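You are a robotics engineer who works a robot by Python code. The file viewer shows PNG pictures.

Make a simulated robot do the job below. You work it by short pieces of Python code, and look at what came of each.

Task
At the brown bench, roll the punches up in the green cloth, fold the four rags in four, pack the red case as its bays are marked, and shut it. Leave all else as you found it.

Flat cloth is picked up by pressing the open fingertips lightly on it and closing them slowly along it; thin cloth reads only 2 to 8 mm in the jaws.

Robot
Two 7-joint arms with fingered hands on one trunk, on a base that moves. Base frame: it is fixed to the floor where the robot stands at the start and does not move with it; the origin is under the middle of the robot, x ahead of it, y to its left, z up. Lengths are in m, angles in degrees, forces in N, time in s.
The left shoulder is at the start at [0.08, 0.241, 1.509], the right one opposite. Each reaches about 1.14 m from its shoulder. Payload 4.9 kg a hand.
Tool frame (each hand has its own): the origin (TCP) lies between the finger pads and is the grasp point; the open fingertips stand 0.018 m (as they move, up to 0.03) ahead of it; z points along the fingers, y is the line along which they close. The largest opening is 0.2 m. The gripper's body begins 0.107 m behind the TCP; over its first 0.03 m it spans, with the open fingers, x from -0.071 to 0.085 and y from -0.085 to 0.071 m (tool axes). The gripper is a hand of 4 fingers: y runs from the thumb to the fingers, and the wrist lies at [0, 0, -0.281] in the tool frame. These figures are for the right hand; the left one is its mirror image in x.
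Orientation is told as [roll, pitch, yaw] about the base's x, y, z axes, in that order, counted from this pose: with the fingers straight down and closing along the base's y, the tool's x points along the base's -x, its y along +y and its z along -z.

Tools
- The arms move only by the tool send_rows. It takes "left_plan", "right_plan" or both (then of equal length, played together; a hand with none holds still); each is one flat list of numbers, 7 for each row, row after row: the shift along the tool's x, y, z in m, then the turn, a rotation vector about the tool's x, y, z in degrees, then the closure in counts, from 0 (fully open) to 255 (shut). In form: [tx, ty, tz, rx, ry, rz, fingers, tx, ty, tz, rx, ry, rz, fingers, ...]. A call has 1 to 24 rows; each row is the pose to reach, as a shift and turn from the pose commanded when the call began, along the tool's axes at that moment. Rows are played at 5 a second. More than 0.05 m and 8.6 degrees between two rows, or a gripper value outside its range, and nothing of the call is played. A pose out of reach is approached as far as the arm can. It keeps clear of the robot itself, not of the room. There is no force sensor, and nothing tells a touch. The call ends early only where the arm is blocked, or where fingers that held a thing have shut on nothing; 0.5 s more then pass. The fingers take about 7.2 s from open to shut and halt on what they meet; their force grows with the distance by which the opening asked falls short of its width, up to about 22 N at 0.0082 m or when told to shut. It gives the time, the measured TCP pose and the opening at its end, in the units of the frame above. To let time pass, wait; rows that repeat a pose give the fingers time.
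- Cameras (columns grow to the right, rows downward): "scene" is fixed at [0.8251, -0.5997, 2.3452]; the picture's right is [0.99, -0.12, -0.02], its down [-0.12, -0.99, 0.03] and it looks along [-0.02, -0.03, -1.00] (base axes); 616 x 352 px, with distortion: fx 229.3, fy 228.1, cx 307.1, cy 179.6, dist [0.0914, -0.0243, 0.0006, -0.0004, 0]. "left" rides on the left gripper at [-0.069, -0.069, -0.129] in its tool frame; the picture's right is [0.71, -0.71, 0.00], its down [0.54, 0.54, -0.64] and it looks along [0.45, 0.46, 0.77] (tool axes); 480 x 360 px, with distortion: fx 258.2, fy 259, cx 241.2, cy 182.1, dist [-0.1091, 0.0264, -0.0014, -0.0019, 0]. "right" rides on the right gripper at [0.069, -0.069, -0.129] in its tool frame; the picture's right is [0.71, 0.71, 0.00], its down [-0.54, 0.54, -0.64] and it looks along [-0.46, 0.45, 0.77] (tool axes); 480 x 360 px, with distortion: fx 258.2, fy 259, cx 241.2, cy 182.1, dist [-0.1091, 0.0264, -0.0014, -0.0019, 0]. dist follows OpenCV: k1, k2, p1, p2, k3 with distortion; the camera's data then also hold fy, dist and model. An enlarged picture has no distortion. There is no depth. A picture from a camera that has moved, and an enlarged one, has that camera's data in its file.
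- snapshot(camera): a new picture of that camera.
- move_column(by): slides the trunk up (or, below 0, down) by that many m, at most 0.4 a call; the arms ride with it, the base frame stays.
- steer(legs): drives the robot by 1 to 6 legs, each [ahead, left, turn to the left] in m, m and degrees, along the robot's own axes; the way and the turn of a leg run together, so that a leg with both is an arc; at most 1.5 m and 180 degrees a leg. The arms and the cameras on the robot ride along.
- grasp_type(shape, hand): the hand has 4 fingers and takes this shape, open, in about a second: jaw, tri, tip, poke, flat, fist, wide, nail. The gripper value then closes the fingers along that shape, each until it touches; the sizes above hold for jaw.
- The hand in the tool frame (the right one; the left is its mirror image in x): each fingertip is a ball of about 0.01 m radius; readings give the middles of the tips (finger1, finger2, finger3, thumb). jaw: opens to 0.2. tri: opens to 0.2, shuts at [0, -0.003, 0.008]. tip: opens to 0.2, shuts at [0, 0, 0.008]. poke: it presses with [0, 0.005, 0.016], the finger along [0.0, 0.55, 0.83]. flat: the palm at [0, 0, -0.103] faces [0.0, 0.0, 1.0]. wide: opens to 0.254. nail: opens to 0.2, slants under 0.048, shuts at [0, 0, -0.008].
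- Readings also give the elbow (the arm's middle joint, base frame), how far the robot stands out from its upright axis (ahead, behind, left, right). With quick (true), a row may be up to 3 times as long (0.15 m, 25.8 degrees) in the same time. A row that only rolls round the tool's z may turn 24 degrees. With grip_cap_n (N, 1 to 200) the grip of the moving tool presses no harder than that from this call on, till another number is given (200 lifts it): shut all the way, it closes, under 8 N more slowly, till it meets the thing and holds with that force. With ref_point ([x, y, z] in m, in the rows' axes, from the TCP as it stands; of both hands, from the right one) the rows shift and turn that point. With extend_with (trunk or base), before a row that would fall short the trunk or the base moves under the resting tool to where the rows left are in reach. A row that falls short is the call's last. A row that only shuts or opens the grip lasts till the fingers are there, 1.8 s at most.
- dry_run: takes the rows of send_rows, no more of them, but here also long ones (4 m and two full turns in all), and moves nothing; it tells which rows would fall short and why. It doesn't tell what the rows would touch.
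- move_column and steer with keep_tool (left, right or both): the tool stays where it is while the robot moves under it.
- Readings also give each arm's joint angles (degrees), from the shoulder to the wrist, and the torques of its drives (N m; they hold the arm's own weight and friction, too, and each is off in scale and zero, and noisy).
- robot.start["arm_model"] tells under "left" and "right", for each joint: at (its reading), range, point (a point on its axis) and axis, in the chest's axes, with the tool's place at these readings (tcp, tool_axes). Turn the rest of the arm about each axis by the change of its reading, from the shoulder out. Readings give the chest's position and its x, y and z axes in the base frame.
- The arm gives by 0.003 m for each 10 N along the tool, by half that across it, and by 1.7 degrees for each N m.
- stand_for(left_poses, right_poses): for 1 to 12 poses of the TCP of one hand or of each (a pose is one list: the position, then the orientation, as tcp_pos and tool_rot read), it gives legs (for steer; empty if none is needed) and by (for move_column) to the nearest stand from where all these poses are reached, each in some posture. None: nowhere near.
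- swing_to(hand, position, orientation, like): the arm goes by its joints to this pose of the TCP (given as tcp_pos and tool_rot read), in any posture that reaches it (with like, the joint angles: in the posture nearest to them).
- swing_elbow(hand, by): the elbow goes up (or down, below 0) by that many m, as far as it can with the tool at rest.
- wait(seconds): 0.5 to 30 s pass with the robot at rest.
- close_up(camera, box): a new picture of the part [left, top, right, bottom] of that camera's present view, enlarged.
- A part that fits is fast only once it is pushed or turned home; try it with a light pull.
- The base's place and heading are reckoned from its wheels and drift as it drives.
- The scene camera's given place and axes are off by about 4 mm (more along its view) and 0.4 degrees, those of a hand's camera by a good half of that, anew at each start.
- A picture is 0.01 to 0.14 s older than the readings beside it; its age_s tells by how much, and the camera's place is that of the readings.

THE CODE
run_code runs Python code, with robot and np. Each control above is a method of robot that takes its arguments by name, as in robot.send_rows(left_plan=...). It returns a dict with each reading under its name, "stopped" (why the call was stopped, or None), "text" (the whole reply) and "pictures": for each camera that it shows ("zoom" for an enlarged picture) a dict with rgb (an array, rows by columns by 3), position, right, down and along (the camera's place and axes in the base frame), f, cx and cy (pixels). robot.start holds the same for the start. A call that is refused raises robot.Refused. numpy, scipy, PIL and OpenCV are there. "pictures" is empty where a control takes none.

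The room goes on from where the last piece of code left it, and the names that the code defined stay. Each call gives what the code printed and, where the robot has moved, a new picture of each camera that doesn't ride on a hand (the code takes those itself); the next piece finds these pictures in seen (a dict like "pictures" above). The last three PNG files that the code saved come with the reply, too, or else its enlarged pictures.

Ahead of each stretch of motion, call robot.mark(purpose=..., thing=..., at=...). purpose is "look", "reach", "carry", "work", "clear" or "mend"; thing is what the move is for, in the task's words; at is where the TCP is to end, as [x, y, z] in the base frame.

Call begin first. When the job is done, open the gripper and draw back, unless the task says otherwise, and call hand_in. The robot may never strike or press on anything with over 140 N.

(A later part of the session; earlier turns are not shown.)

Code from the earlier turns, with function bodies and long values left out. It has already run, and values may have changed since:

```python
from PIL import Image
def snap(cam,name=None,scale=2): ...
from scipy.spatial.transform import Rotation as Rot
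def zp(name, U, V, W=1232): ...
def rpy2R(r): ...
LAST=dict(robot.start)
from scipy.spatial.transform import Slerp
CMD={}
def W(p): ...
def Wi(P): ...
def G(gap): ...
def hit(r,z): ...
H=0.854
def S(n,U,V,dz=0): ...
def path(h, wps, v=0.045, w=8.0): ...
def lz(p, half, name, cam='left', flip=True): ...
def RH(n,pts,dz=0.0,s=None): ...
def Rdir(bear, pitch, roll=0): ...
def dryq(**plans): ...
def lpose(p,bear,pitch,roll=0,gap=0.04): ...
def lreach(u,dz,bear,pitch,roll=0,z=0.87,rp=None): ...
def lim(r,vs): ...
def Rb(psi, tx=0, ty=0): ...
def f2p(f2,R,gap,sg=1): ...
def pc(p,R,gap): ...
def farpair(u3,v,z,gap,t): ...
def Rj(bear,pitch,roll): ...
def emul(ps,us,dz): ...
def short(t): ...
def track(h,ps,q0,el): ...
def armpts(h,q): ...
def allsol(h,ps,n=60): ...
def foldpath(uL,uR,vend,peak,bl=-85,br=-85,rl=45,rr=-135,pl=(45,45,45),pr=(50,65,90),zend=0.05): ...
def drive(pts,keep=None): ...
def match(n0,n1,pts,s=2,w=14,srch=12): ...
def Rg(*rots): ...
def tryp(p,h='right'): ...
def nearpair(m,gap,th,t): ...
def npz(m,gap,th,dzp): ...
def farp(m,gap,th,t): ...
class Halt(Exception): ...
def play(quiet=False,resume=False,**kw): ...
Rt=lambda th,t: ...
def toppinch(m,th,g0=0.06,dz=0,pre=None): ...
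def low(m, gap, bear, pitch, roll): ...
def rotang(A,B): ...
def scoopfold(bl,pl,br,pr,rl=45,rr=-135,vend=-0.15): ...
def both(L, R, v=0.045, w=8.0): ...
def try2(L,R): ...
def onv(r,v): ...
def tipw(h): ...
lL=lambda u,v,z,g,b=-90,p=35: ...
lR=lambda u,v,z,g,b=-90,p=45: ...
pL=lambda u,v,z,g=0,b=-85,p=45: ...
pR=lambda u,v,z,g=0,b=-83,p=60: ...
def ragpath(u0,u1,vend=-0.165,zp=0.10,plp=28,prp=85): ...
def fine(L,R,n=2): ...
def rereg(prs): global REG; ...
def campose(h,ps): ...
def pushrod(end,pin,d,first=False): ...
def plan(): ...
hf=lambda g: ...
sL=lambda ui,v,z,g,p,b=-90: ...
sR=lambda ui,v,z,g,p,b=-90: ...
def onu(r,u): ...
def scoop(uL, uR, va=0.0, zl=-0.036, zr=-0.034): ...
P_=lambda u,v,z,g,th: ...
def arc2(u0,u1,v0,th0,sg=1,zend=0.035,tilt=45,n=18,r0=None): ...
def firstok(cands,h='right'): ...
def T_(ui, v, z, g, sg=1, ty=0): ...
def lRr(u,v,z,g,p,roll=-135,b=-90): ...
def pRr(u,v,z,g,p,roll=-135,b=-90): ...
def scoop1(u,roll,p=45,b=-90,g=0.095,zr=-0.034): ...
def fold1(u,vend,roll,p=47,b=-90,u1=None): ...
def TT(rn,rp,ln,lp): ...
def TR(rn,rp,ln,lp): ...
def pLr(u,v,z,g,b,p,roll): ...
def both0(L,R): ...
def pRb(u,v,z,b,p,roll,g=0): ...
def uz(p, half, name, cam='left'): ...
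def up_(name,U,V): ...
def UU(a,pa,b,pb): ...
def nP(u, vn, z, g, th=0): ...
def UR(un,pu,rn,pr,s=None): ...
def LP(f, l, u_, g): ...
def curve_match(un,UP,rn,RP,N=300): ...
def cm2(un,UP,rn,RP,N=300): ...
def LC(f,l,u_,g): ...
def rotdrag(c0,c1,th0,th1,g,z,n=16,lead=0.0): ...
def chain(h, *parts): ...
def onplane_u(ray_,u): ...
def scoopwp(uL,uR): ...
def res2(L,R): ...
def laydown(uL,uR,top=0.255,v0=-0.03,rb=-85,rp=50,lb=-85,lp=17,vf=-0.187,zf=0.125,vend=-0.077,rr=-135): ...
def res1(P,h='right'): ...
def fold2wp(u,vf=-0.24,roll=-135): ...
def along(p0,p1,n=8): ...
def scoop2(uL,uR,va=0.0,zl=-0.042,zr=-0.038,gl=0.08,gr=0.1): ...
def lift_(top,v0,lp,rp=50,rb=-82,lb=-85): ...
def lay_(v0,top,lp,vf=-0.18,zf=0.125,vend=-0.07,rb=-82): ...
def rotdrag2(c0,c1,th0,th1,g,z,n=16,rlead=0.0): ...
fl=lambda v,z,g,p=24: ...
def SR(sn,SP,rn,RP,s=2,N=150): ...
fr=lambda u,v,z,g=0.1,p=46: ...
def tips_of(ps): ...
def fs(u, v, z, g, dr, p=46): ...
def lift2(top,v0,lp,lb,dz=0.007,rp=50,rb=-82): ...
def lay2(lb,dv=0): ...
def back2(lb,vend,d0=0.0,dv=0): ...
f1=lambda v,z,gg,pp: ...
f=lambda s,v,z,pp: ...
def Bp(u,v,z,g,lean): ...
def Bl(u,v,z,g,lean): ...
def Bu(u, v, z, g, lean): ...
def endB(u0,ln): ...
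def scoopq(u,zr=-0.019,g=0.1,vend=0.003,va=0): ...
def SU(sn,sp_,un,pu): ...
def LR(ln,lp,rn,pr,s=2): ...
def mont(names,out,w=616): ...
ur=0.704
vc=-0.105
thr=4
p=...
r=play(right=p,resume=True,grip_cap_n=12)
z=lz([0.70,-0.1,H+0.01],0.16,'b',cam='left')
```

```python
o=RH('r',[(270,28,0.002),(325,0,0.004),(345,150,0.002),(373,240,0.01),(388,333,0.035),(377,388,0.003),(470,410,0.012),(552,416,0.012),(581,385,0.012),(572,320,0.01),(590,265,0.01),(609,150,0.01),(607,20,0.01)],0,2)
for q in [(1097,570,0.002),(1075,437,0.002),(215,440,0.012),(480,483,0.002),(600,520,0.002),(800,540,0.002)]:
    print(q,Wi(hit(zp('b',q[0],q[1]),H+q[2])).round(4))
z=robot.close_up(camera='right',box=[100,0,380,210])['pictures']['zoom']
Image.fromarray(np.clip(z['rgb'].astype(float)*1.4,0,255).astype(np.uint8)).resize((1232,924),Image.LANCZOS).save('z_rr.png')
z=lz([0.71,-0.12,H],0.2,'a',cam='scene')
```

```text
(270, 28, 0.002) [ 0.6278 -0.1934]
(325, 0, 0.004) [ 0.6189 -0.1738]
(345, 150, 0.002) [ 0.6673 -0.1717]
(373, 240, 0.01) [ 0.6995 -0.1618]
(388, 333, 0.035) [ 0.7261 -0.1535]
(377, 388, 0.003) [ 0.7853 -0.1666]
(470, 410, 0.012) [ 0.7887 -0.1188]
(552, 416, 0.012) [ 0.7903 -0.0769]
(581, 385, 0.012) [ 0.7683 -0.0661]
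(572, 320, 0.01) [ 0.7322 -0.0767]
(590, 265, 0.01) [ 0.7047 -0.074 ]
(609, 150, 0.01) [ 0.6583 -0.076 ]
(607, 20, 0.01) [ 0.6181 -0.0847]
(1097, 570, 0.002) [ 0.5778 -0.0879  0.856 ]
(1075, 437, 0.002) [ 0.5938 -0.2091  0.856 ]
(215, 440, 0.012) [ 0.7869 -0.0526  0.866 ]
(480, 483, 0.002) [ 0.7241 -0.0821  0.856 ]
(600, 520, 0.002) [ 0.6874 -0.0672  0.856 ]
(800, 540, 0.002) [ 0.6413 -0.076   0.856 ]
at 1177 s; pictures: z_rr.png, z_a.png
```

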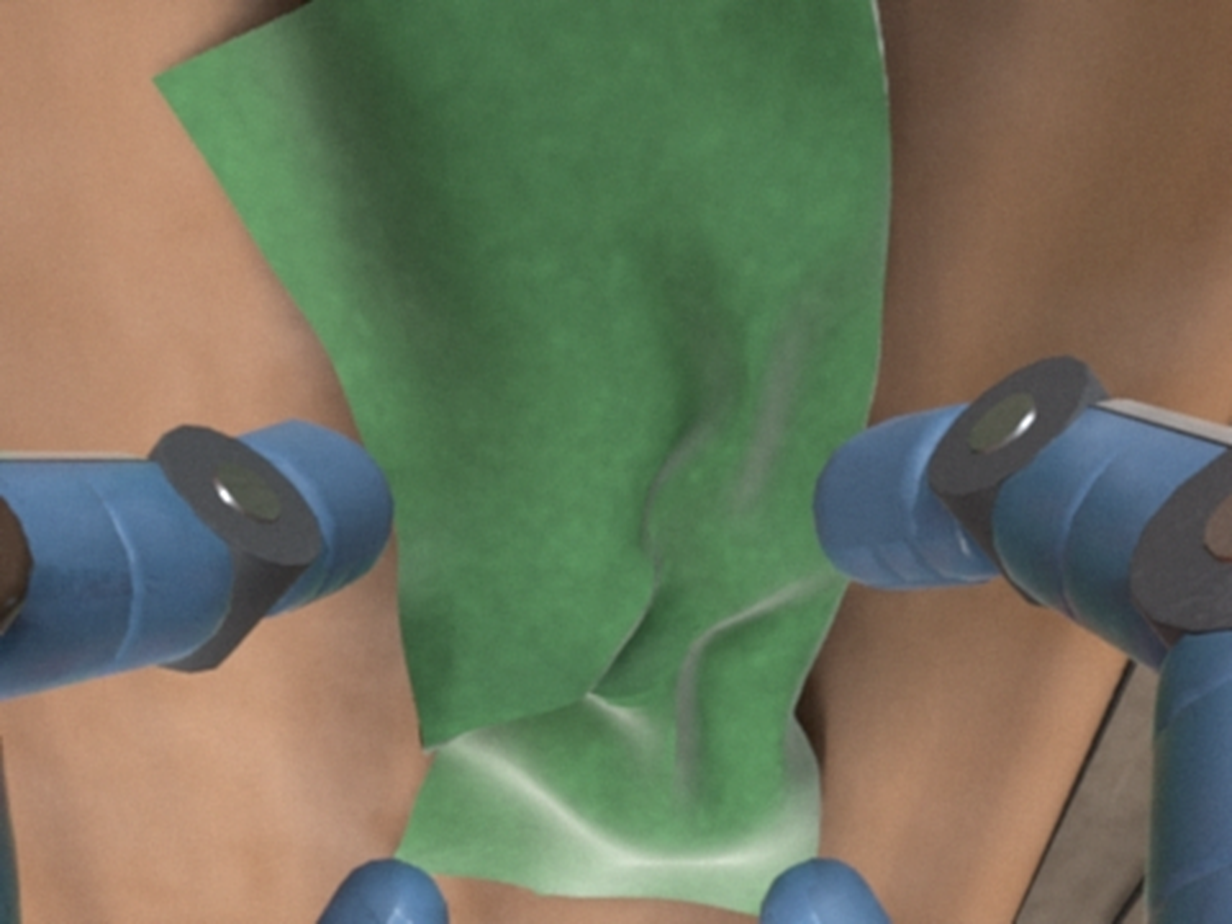

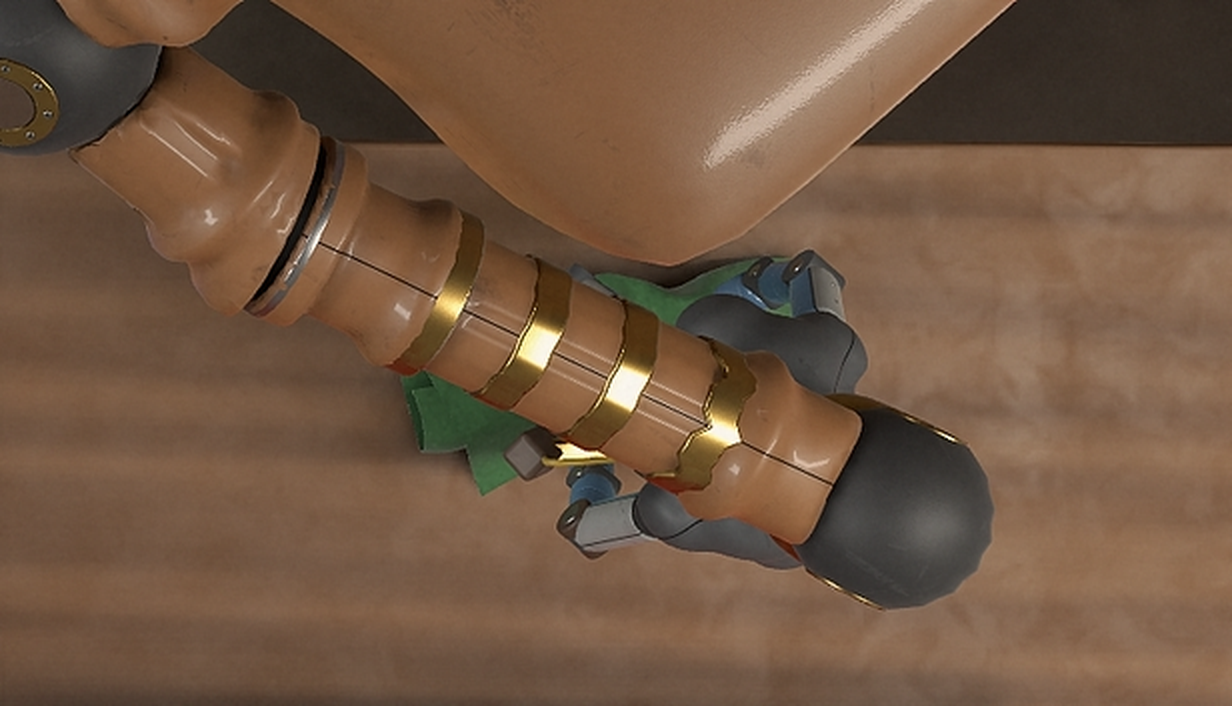

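```python
robot.mark(purpose='look',thing='punch roll, its open end',at=list(Bp(0.90,-0.195,0.065,0.06,-58)[0]))
p=firstok([[P_(0.80,-0.15,0.10,0.08,-50),Bp(0.87,-0.18,0.09,0.07,-25),Bp(0.90,-0.195,0.065,0.06,-58)]])
r=play(right=p)
snap('right','r')
z=uz([0.78,-0.11,H+0.012],0.06,'b',cam='right')
z=lz([0.70,-0.12,H],0.2,'a',cam='scene')
```

```text
cand 0 18
right t 1181.7 tcp [ 0.9077 -0.1951  0.9223] err [ 0.9 -0.2 -0.9] gap 0.0591 q [-69.6, -62.7, 72.3, 45.7, 65.9, -115.4, 30.3]
at 1182 s; pictures: scene, s_r.png, z_b.png, z_a.png
```

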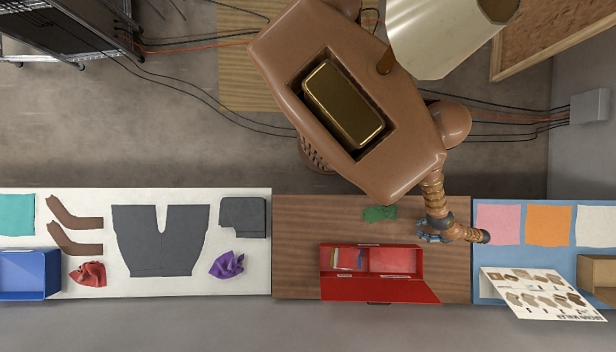

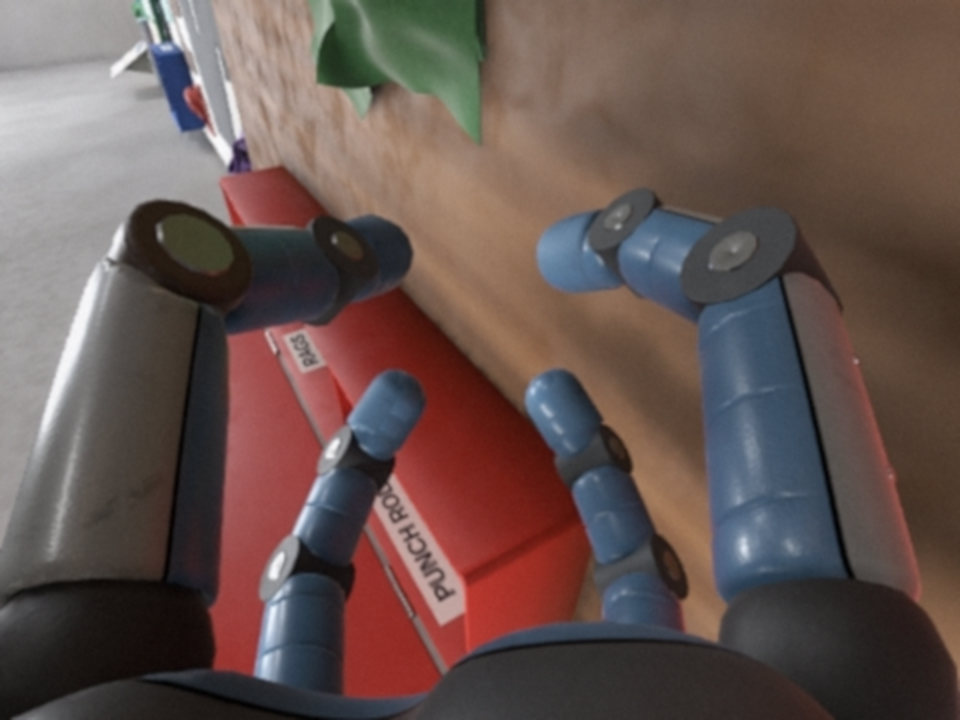

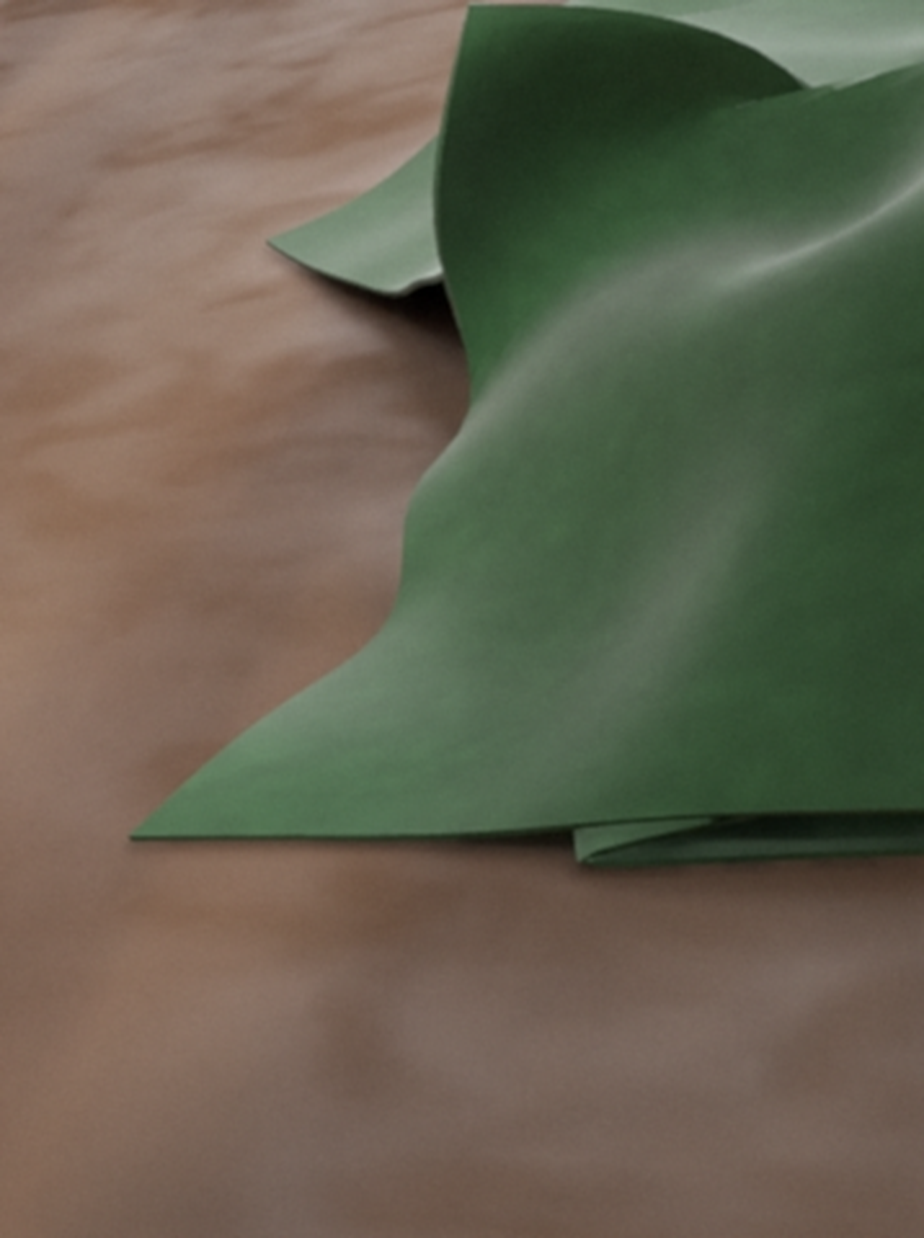

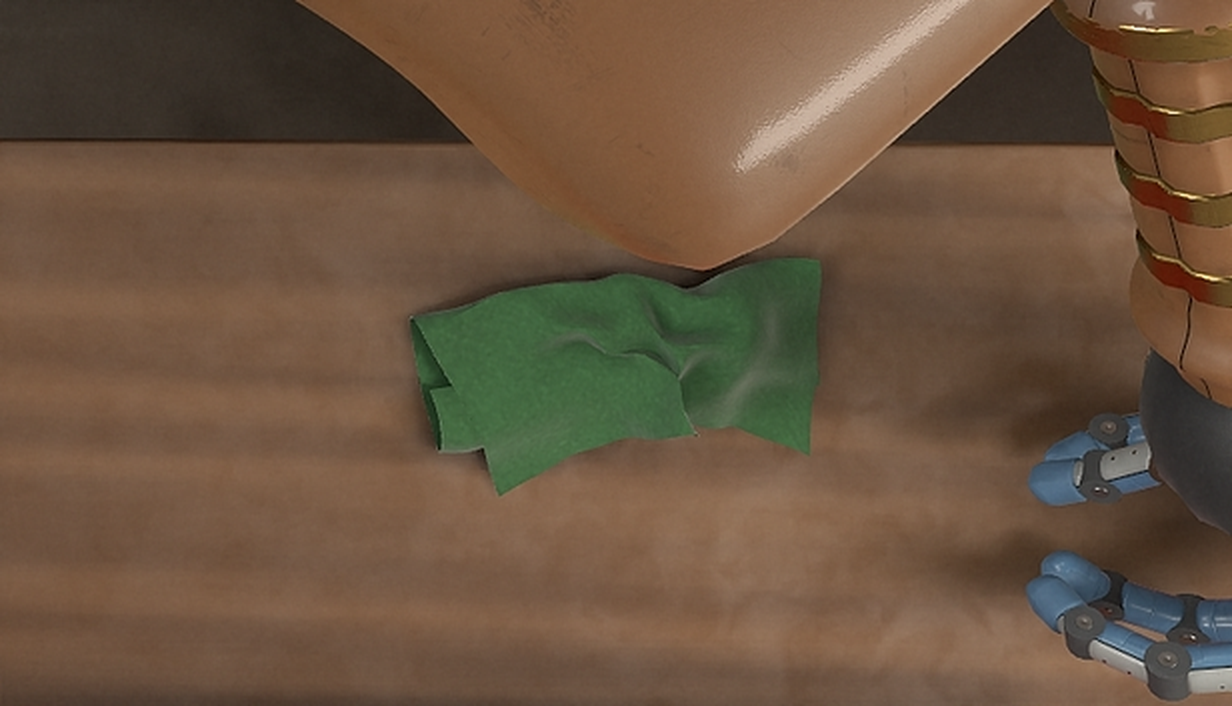

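```python
SU('a',(695,435),'b',(470,7));SU('a',(810,455),'b',(132,837));SU('a',(500,495),'b',(267,243));SU('a',(817,382),'b',(580,862))
z=lz([0.70,-0.12,H+0.02],0.09,'c',cam='left')
for q in [(412,318),(440,450),(425,388),(820,260),(620,273),(690,288)]:print(q,S('a',q[0],q[1],0.01).round(4))
```

```text
[ 0.718  -0.151   0.0547] 0.0024
[ 0.7978 -0.1727  0.0017] 0.0026
[ 0.6306 -0.1959  0.0018] 0.0032
[ 0.801  -0.1337  0.0009] 0.0033
(412, 318) [ 0.5794 -0.0949  0.864 ]
(440, 450) [ 0.5952 -0.1665  0.864 ]
(425, 388) [ 0.5868 -0.1329  0.864 ]
(820, 260) [ 0.7979 -0.0626  0.864 ]
(620, 273) [ 0.6909 -0.0701  0.864 ]
(690, 288) [ 0.7285 -0.078   0.864 ]
at 1182 s; pictures: z_c.png
```

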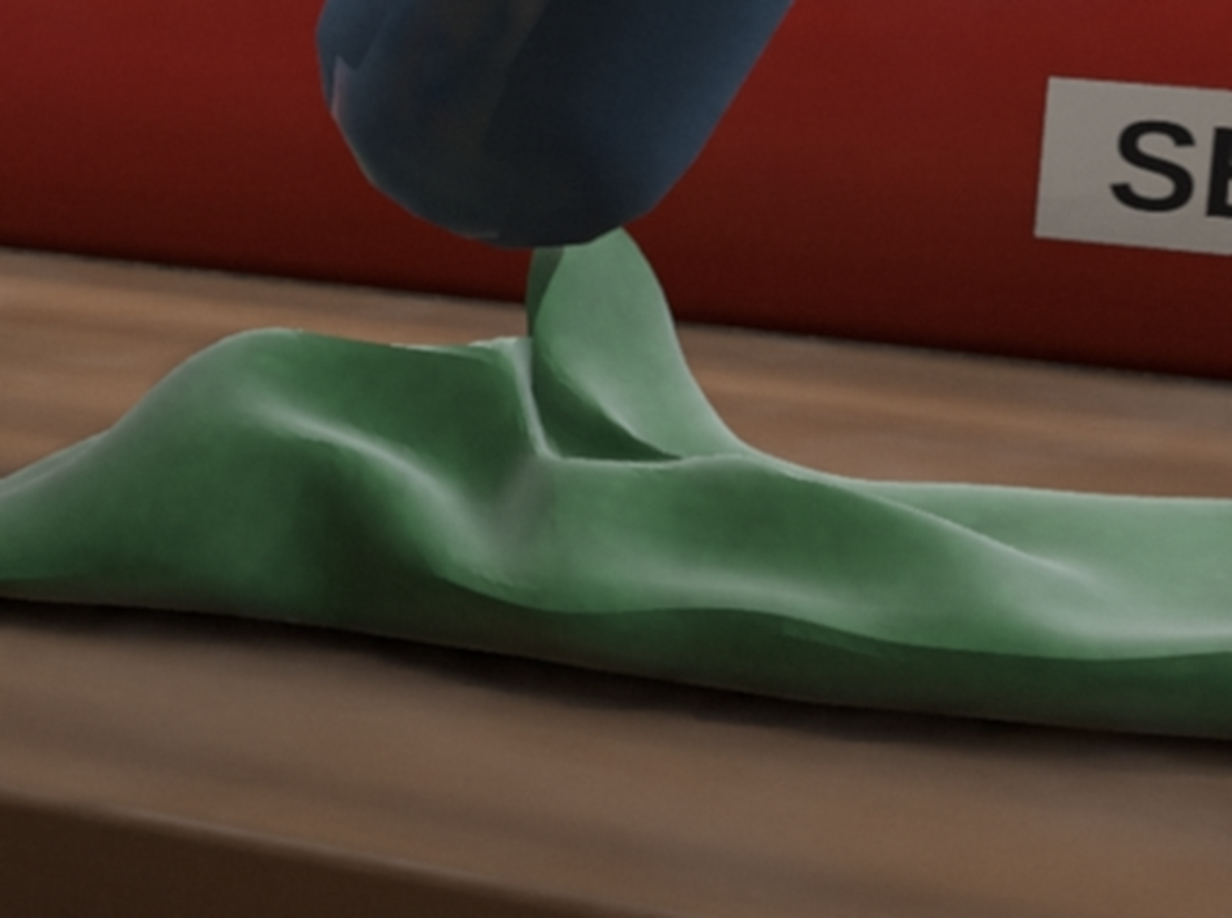

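```python
robot.mark(purpose='mend',thing='green cloth: open the loose outer flap by its pleat',at=list(pRr(0.716,-0.142,0.042,0,110)[0]))
def arcflap(p0):
    return [pRr(0.716,-0.122,0.075,0,p0-15),pRr(0.712,-0.08,0.09,0,78),pRr(0.708,-0.035,0.08,0,62),pRr(0.705,0.0,0.05,0,50),pRr(0.705,0.012,0.025,0,45)]
for p0 in [115,105,95]:
    wp=[Bp(0.85,-0.18,0.11,0.06,-20),P_(0.76,-0.165,0.115,0.06,-45),pRr(0.716,-0.155,0.085,0.06,p0)]
    ok=tryp(path('right',wp+[pRr(0.716,-0.142,0.043,0.055,p0)]+arcflap(p0)))
    print(p0,ok)
    if ok:break
if ok:
    play(right=path('right',wp))
    snap('right','r')
    z=lz([0.70,-0.12,H+0.03],0.12,'c',cam='left')
```

```text
115 True
right t 1186.0 tcp [ 0.7159 -0.1592  0.9454] err [-0.1 -0.8 -0.9] gap 0.0591 q [-3.9, -57.9, 80.8, 93.7, 77.8, -98.8, -80.2]
at 1186 s; pictures: scene, s_r.png, z_c.png
```

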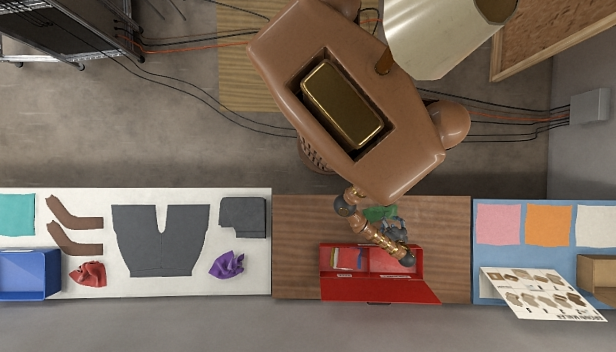

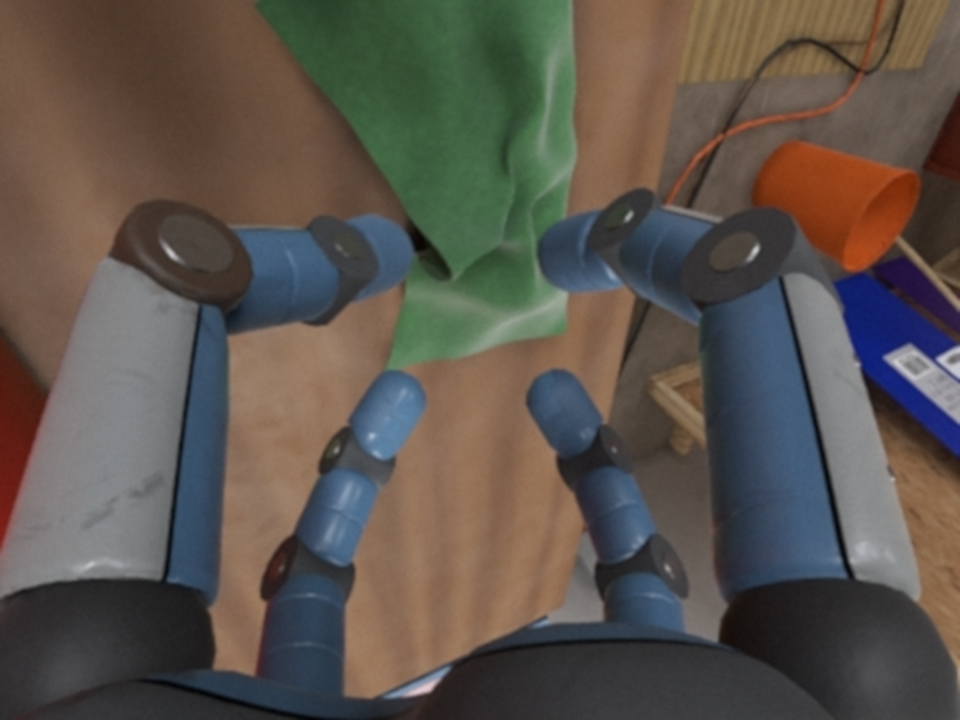

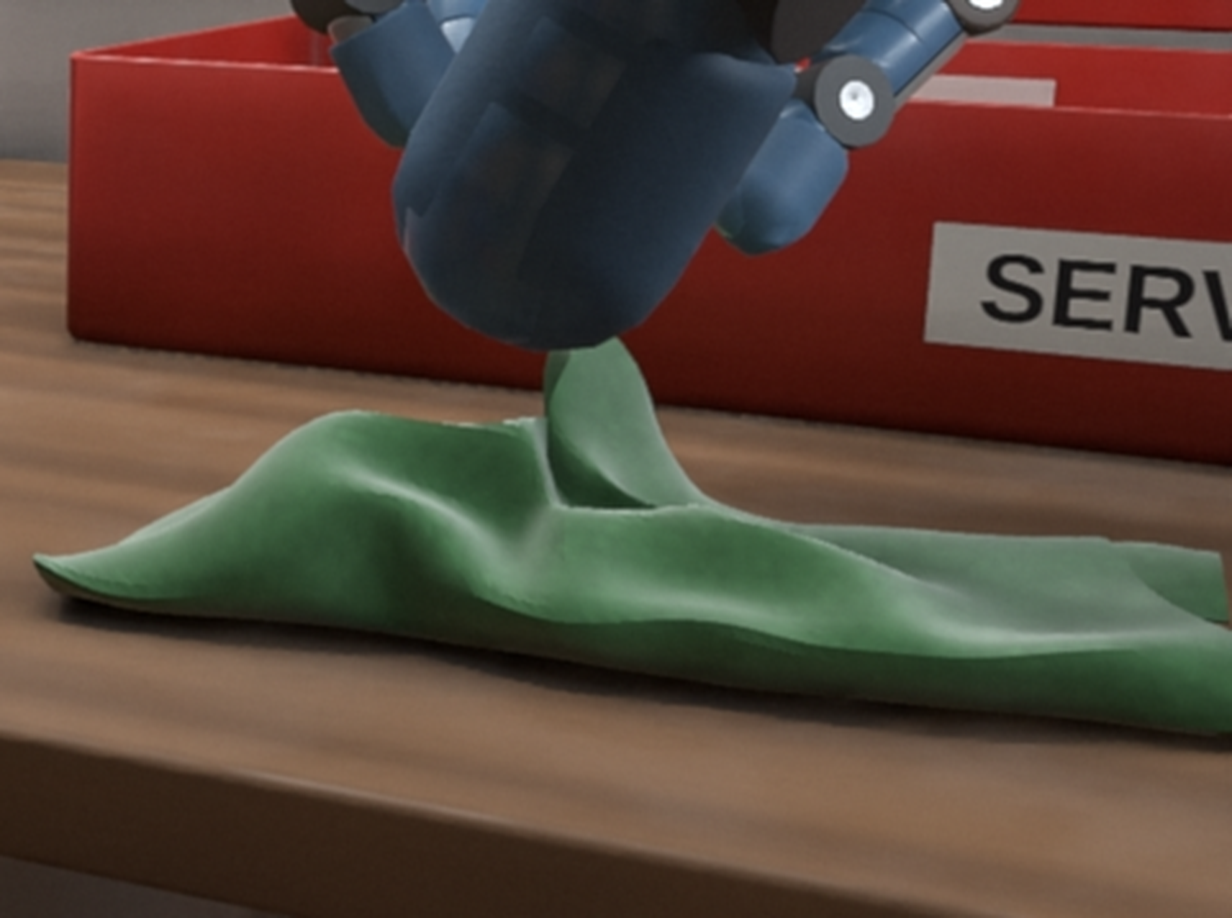

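```python
X=LR('c',(590,345),'r',(455,280))
pp=(float(X[0]),float(X[1])+0.008,float(X[2])-0.011)
print(pp)
assert abs(pp[0]-0.716)<0.01 and abs(pp[1]+0.142)<0.012 and abs(pp[2]-0.043)<0.01
p=path('right',[(pRr(pp[0],pp[1]-0.002,pp[2]+0.006,0.045,115),3),(pRr(*pp,0.02,115),4),(pRr(*pp,0,115),5),(pRr(pp[0],-0.125,0.07,0,103),4)])
play(right=p,resume=True,grip_cap_n=8)
snap('right','r')
z=lz([0.70,-0.12,H+0.03],0.14,'c',cam='left')
```

```text
[ 0.7152 -0.1503  0.0466] 0.0037
(0.7151610423199419, -0.14230261188324064, 0.03559523119710718)
right t 1190.2 tcp [ 0.7146 -0.1271  0.931 ] err [-0.6 -0.2 -0.8] gap 0.0186 q [5.3, -55.2, 74.4, 108.3, 63.7, -94.4, -73.9]
at 1190 s; pictures: scene, s_r.png, z_c.png
```

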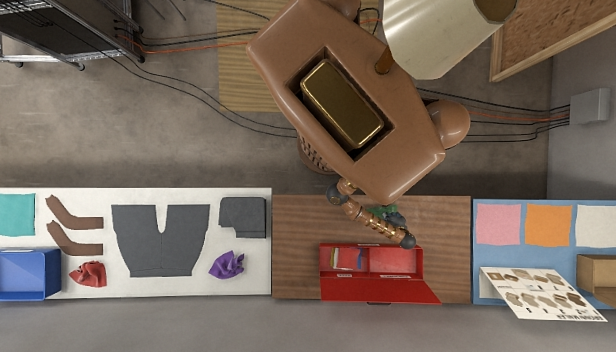

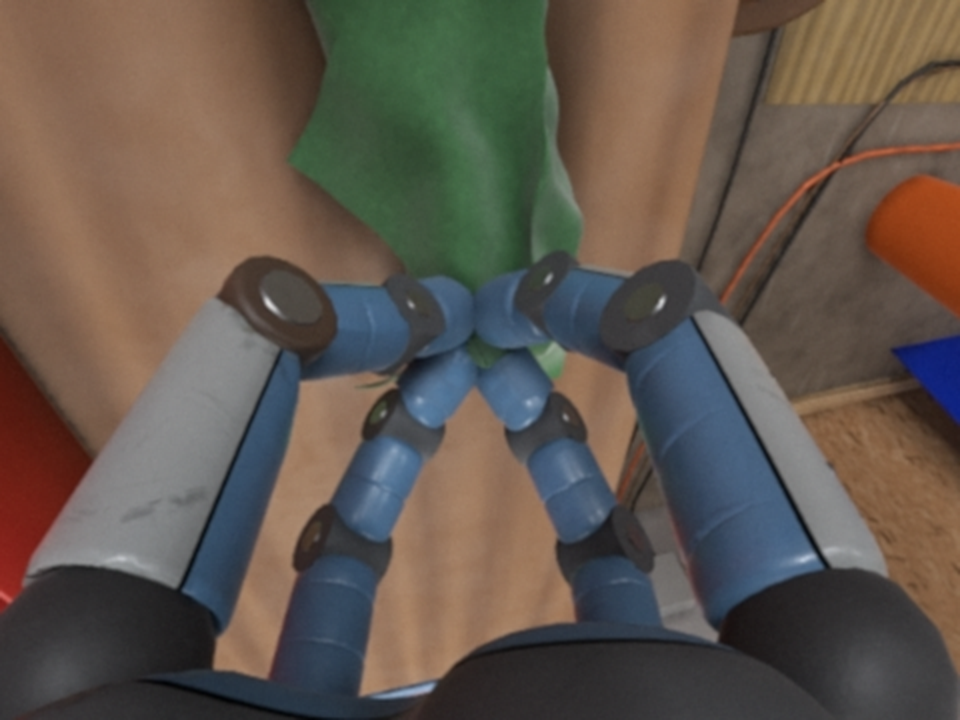

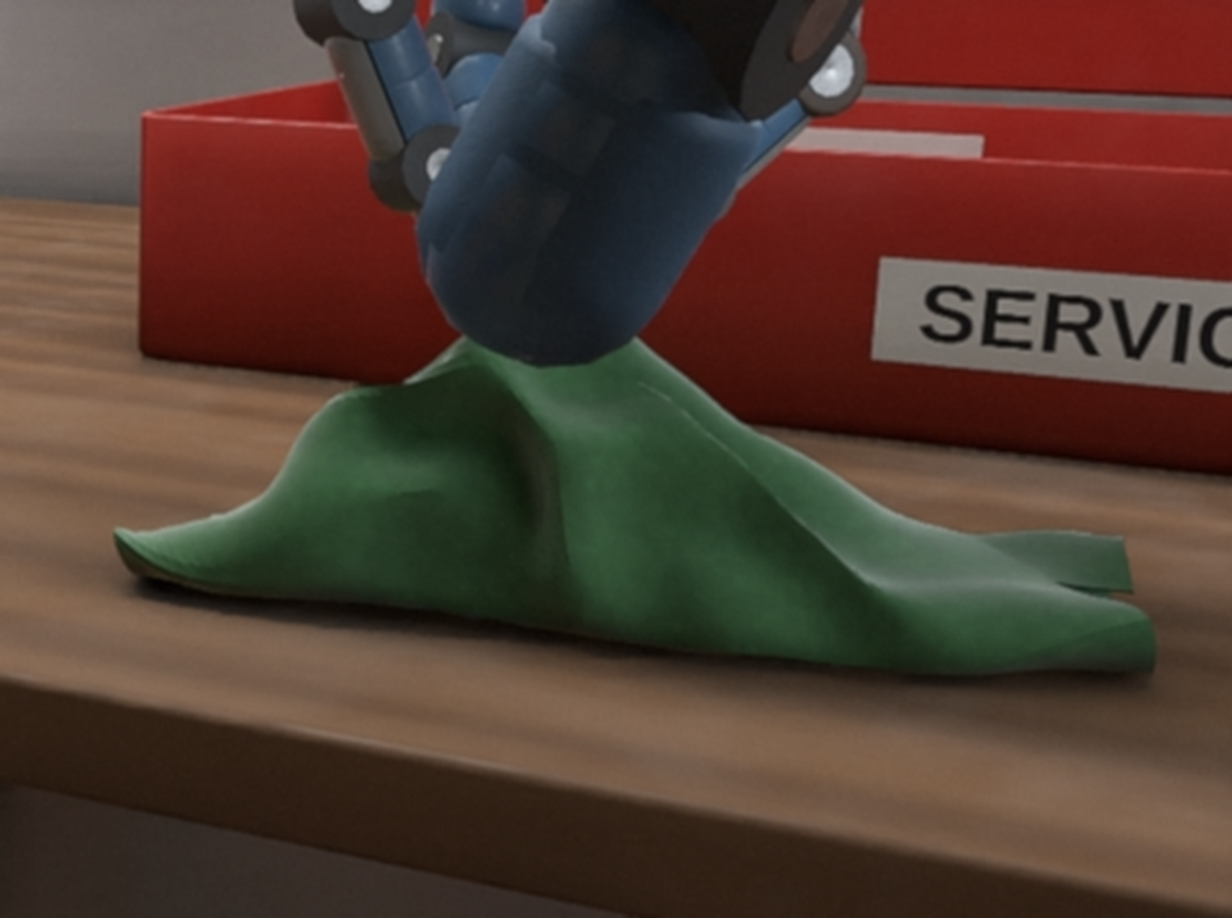

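```python
p=path('right',[(pRr(0.712,-0.085,0.088,0,82),4),(pRr(0.708,-0.04,0.078,0,63),4),(pRr(0.705,-0.008,0.05,0,50),4)])
play(right=p,resume=True,grip_cap_n=8)
snap('right','r')
z=lz([0.70,-0.08,H+0.03],0.16,'c',cam='left')
z=lz([0.70,-0.12,H],0.2,'a',cam='scene')
```

```text
right t 1193.6 tcp [ 0.7049 -0.0031  0.909 ] err [-0.1 -0.2 -1.1] gap 0.0186 q [11.4, -60.9, 21.3, 135.1, -19.2, -89.4, -24.5]
at 1194 s; pictures: scene, s_r.png, z_c.png, z_a.png
```

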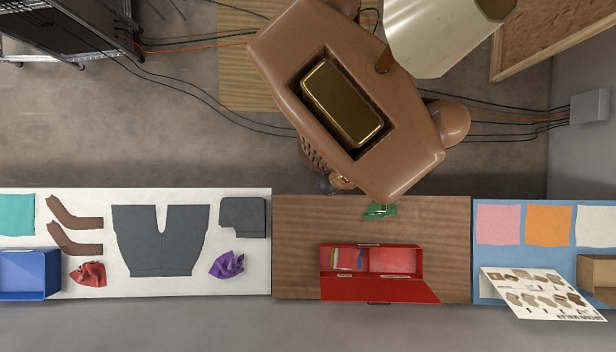

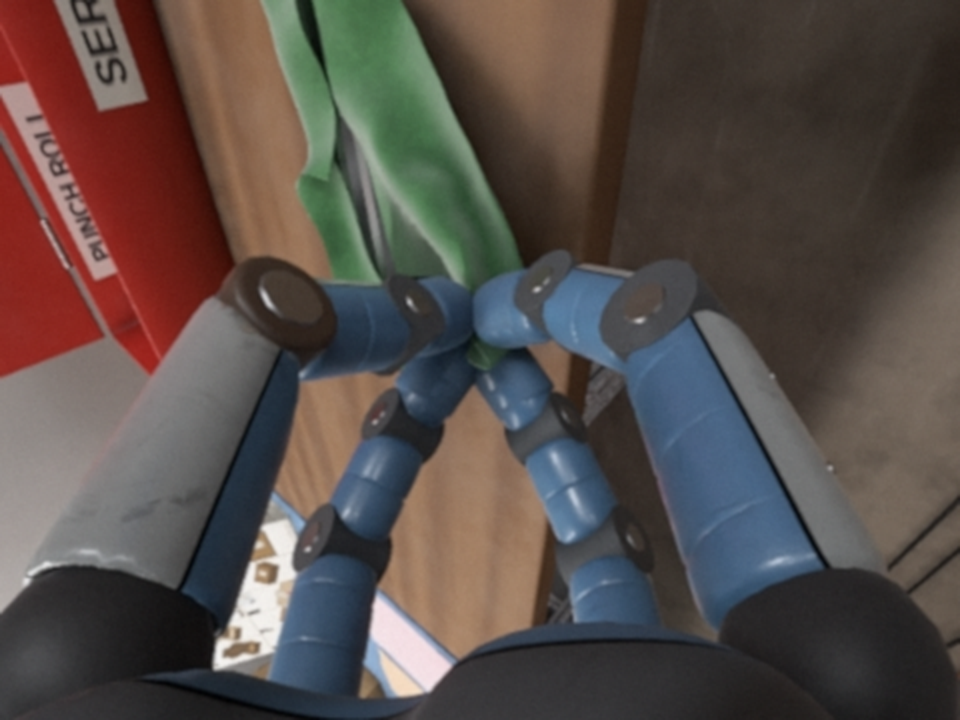

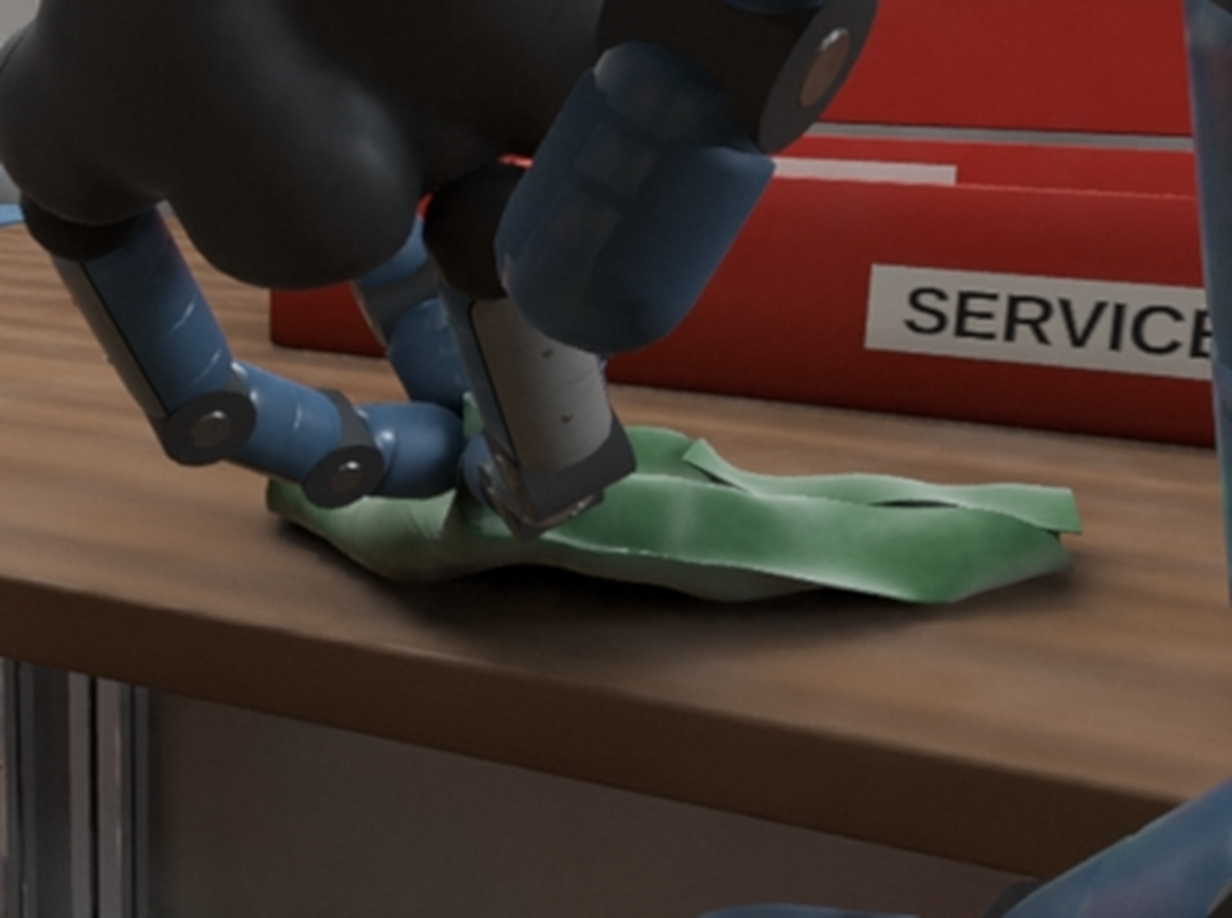

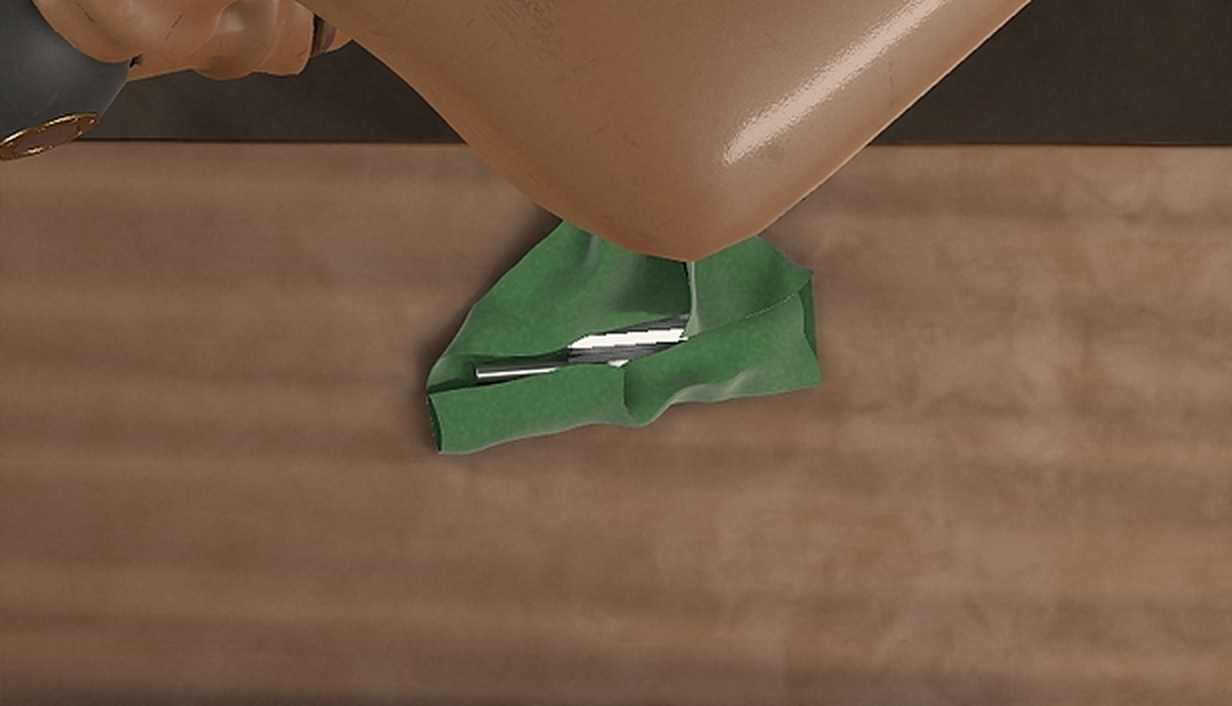

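```python
p=path('right',[(pRr(0.70,0.022,0.05,0,45),4),(pRr(0.695,0.04,0.035,0,42),4)])
if tryp(p):play(right=p,resume=True,grip_cap_n=8)
snap('right','r')
z=lz([0.70,-0.06,H+0.02],0.16,'c',cam='left')
z=lz([0.70,-0.12,H],0.2,'a',cam='scene')
```

```text
['right hand would fall short: row 8 (row 8: the arm would meet the other arm; short by 0.006 m and 1.0 degrees; the last pose is in reach with the trun'] right hand would fall short: row 8 (row 8: the arm would meet the other arm; short by 0.006 m and 1.0 degrees; the last pose is in reach with the trunk moved by -0.05 m; with extend_with the robot looks for a place from which the rows are in reach)
at 1194 s; pictures: scene, s_r.png, z_c.png, z_a.png
```

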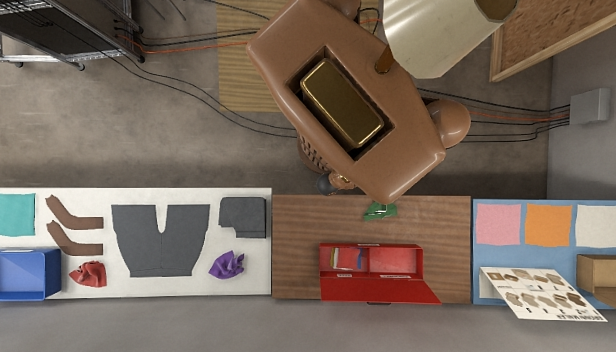

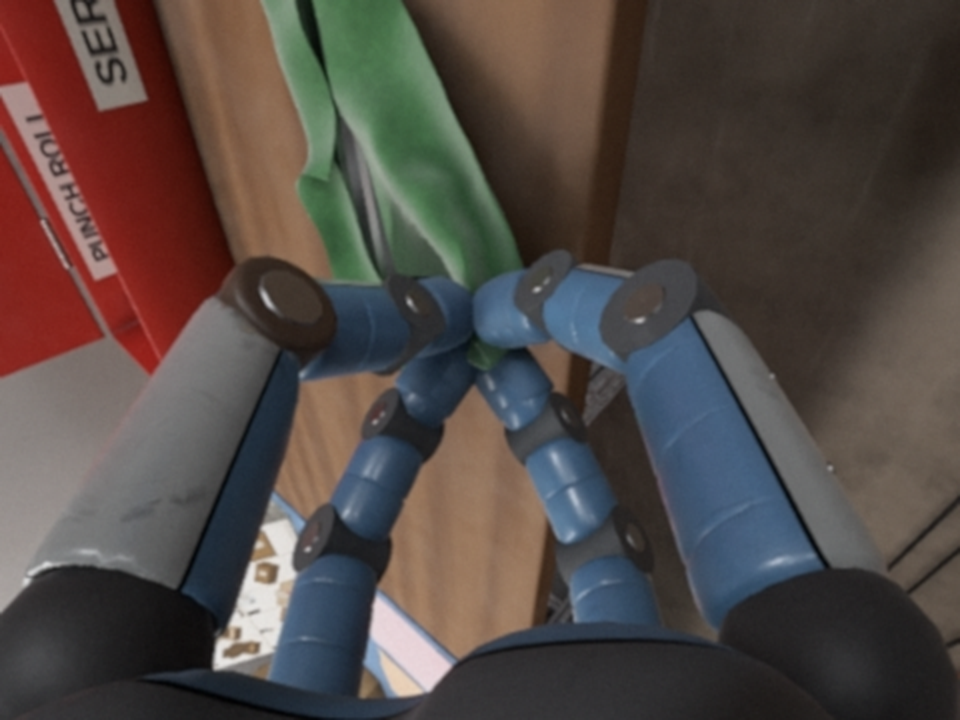

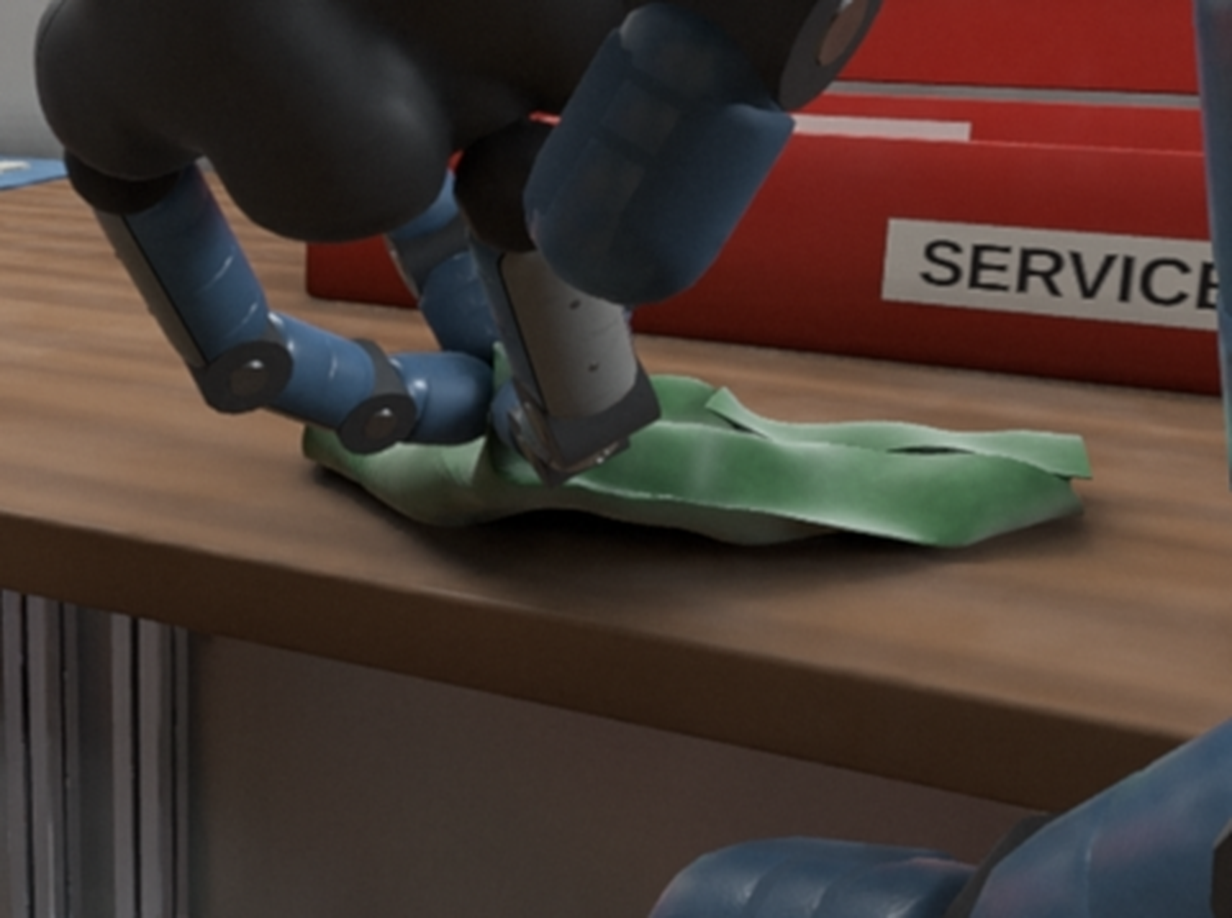

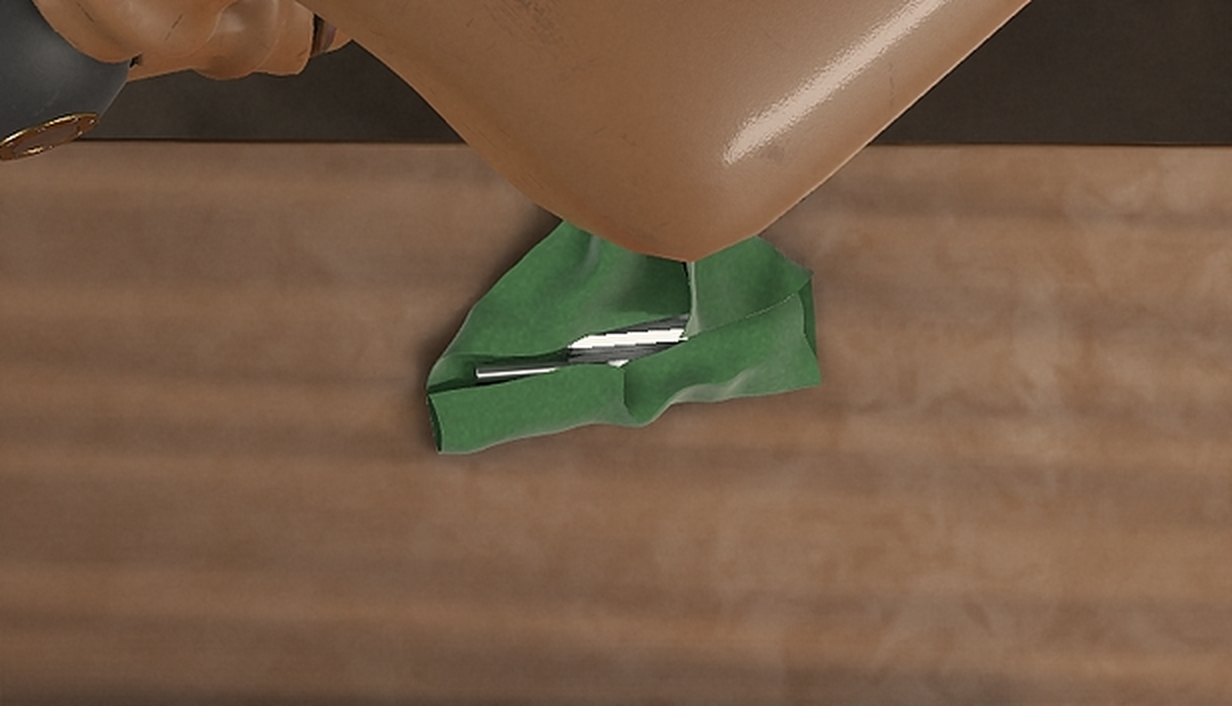

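```python
for h in('left','right'):
    P=np.array(LAST[h+'_tcp_pos']);R=rpy2R(LAST[h+'_tool_rot'])
    print(h,'tcp',Wi(P).round(3),'wrist',Wi(P-0.281*R[:,2]).round(3),'elbow',Wi(np.array(LAST[h+'_elbow'])).round(3))
pl=snap('left');print(Wi(pl['position']).round(3),(Wi(pl['position']+pl['along'])-Wi(pl['position'])).round(2))
```

```text
left tcp [0.63  0.259 0.96 ] wrist [0.548 0.402 1.187] elbow [0.196 0.595 1.078]
right tcp [ 0.705 -0.003  0.909] wrist [0.705 0.177 1.124] elbow [0.323 0.086 1.258]
[0.553 0.393 1.007] [ 0.48 -0.84 -0.24]
at 1194 s; pictures: none, as the robot has not moved
```

```python
def leftlook(cam,target,g=0.14,up_bias=0):
    P,R,_=CMD['left'];c=np.array([-0.069,-0.069,-0.129]);d=np.array([0.45,0.46,0.77]);d/=np.linalg.norm(d)
    o=W([cam[0],cam[1],H+cam[2]]);t=W([target[0],target[1],H+target[2]])-o;t/=np.linalg.norm(t)
    dn=np.array([0.54,0.54,-0.64]);dn-=d*(dn@d);dn/=np.linalg.norm(dn)
    upw=np.array([0,0,1.])-t*t[2];upw/=np.linalg.norm(upw)
    # picture upside down: the picture's down is the world's up
    A=np.c_[d,dn,np.cross(d,dn)];B=np.c_[t,upw,np.cross(t,upw)]
    Rn=B@A.T
    return [o-Rn@c,Rn,G(g)]
for cam in [(0.95,0.33,0.13),(0.90,0.36,0.14)]:
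    ps=leftlook(cam,(0.72,-0.02,0.0))
    print(Wi(ps[0]).round(3),Wi(ps[0]-0.281*ps[1][:,2]).round(3),campose('left',ps))
    mid=[W([0.76,0.33,H+0.11]),Slerp([0,1],Rot.from_matrix([CMD['left'][1],ps[1]]))(0.3).as_matrix(),G(0.11)]
    pL_=path('left',[mid,ps])
    if tryp(pL_,'left'):print('ok');break
```

```text
[0.867 0.202 0.929] [0.95  0.331 1.165] (array([0.95, 0.33, 0.13]), array([-0.53, -0.8 , -0.3 ]))
ok
at 1194 s; pictures: scene
```

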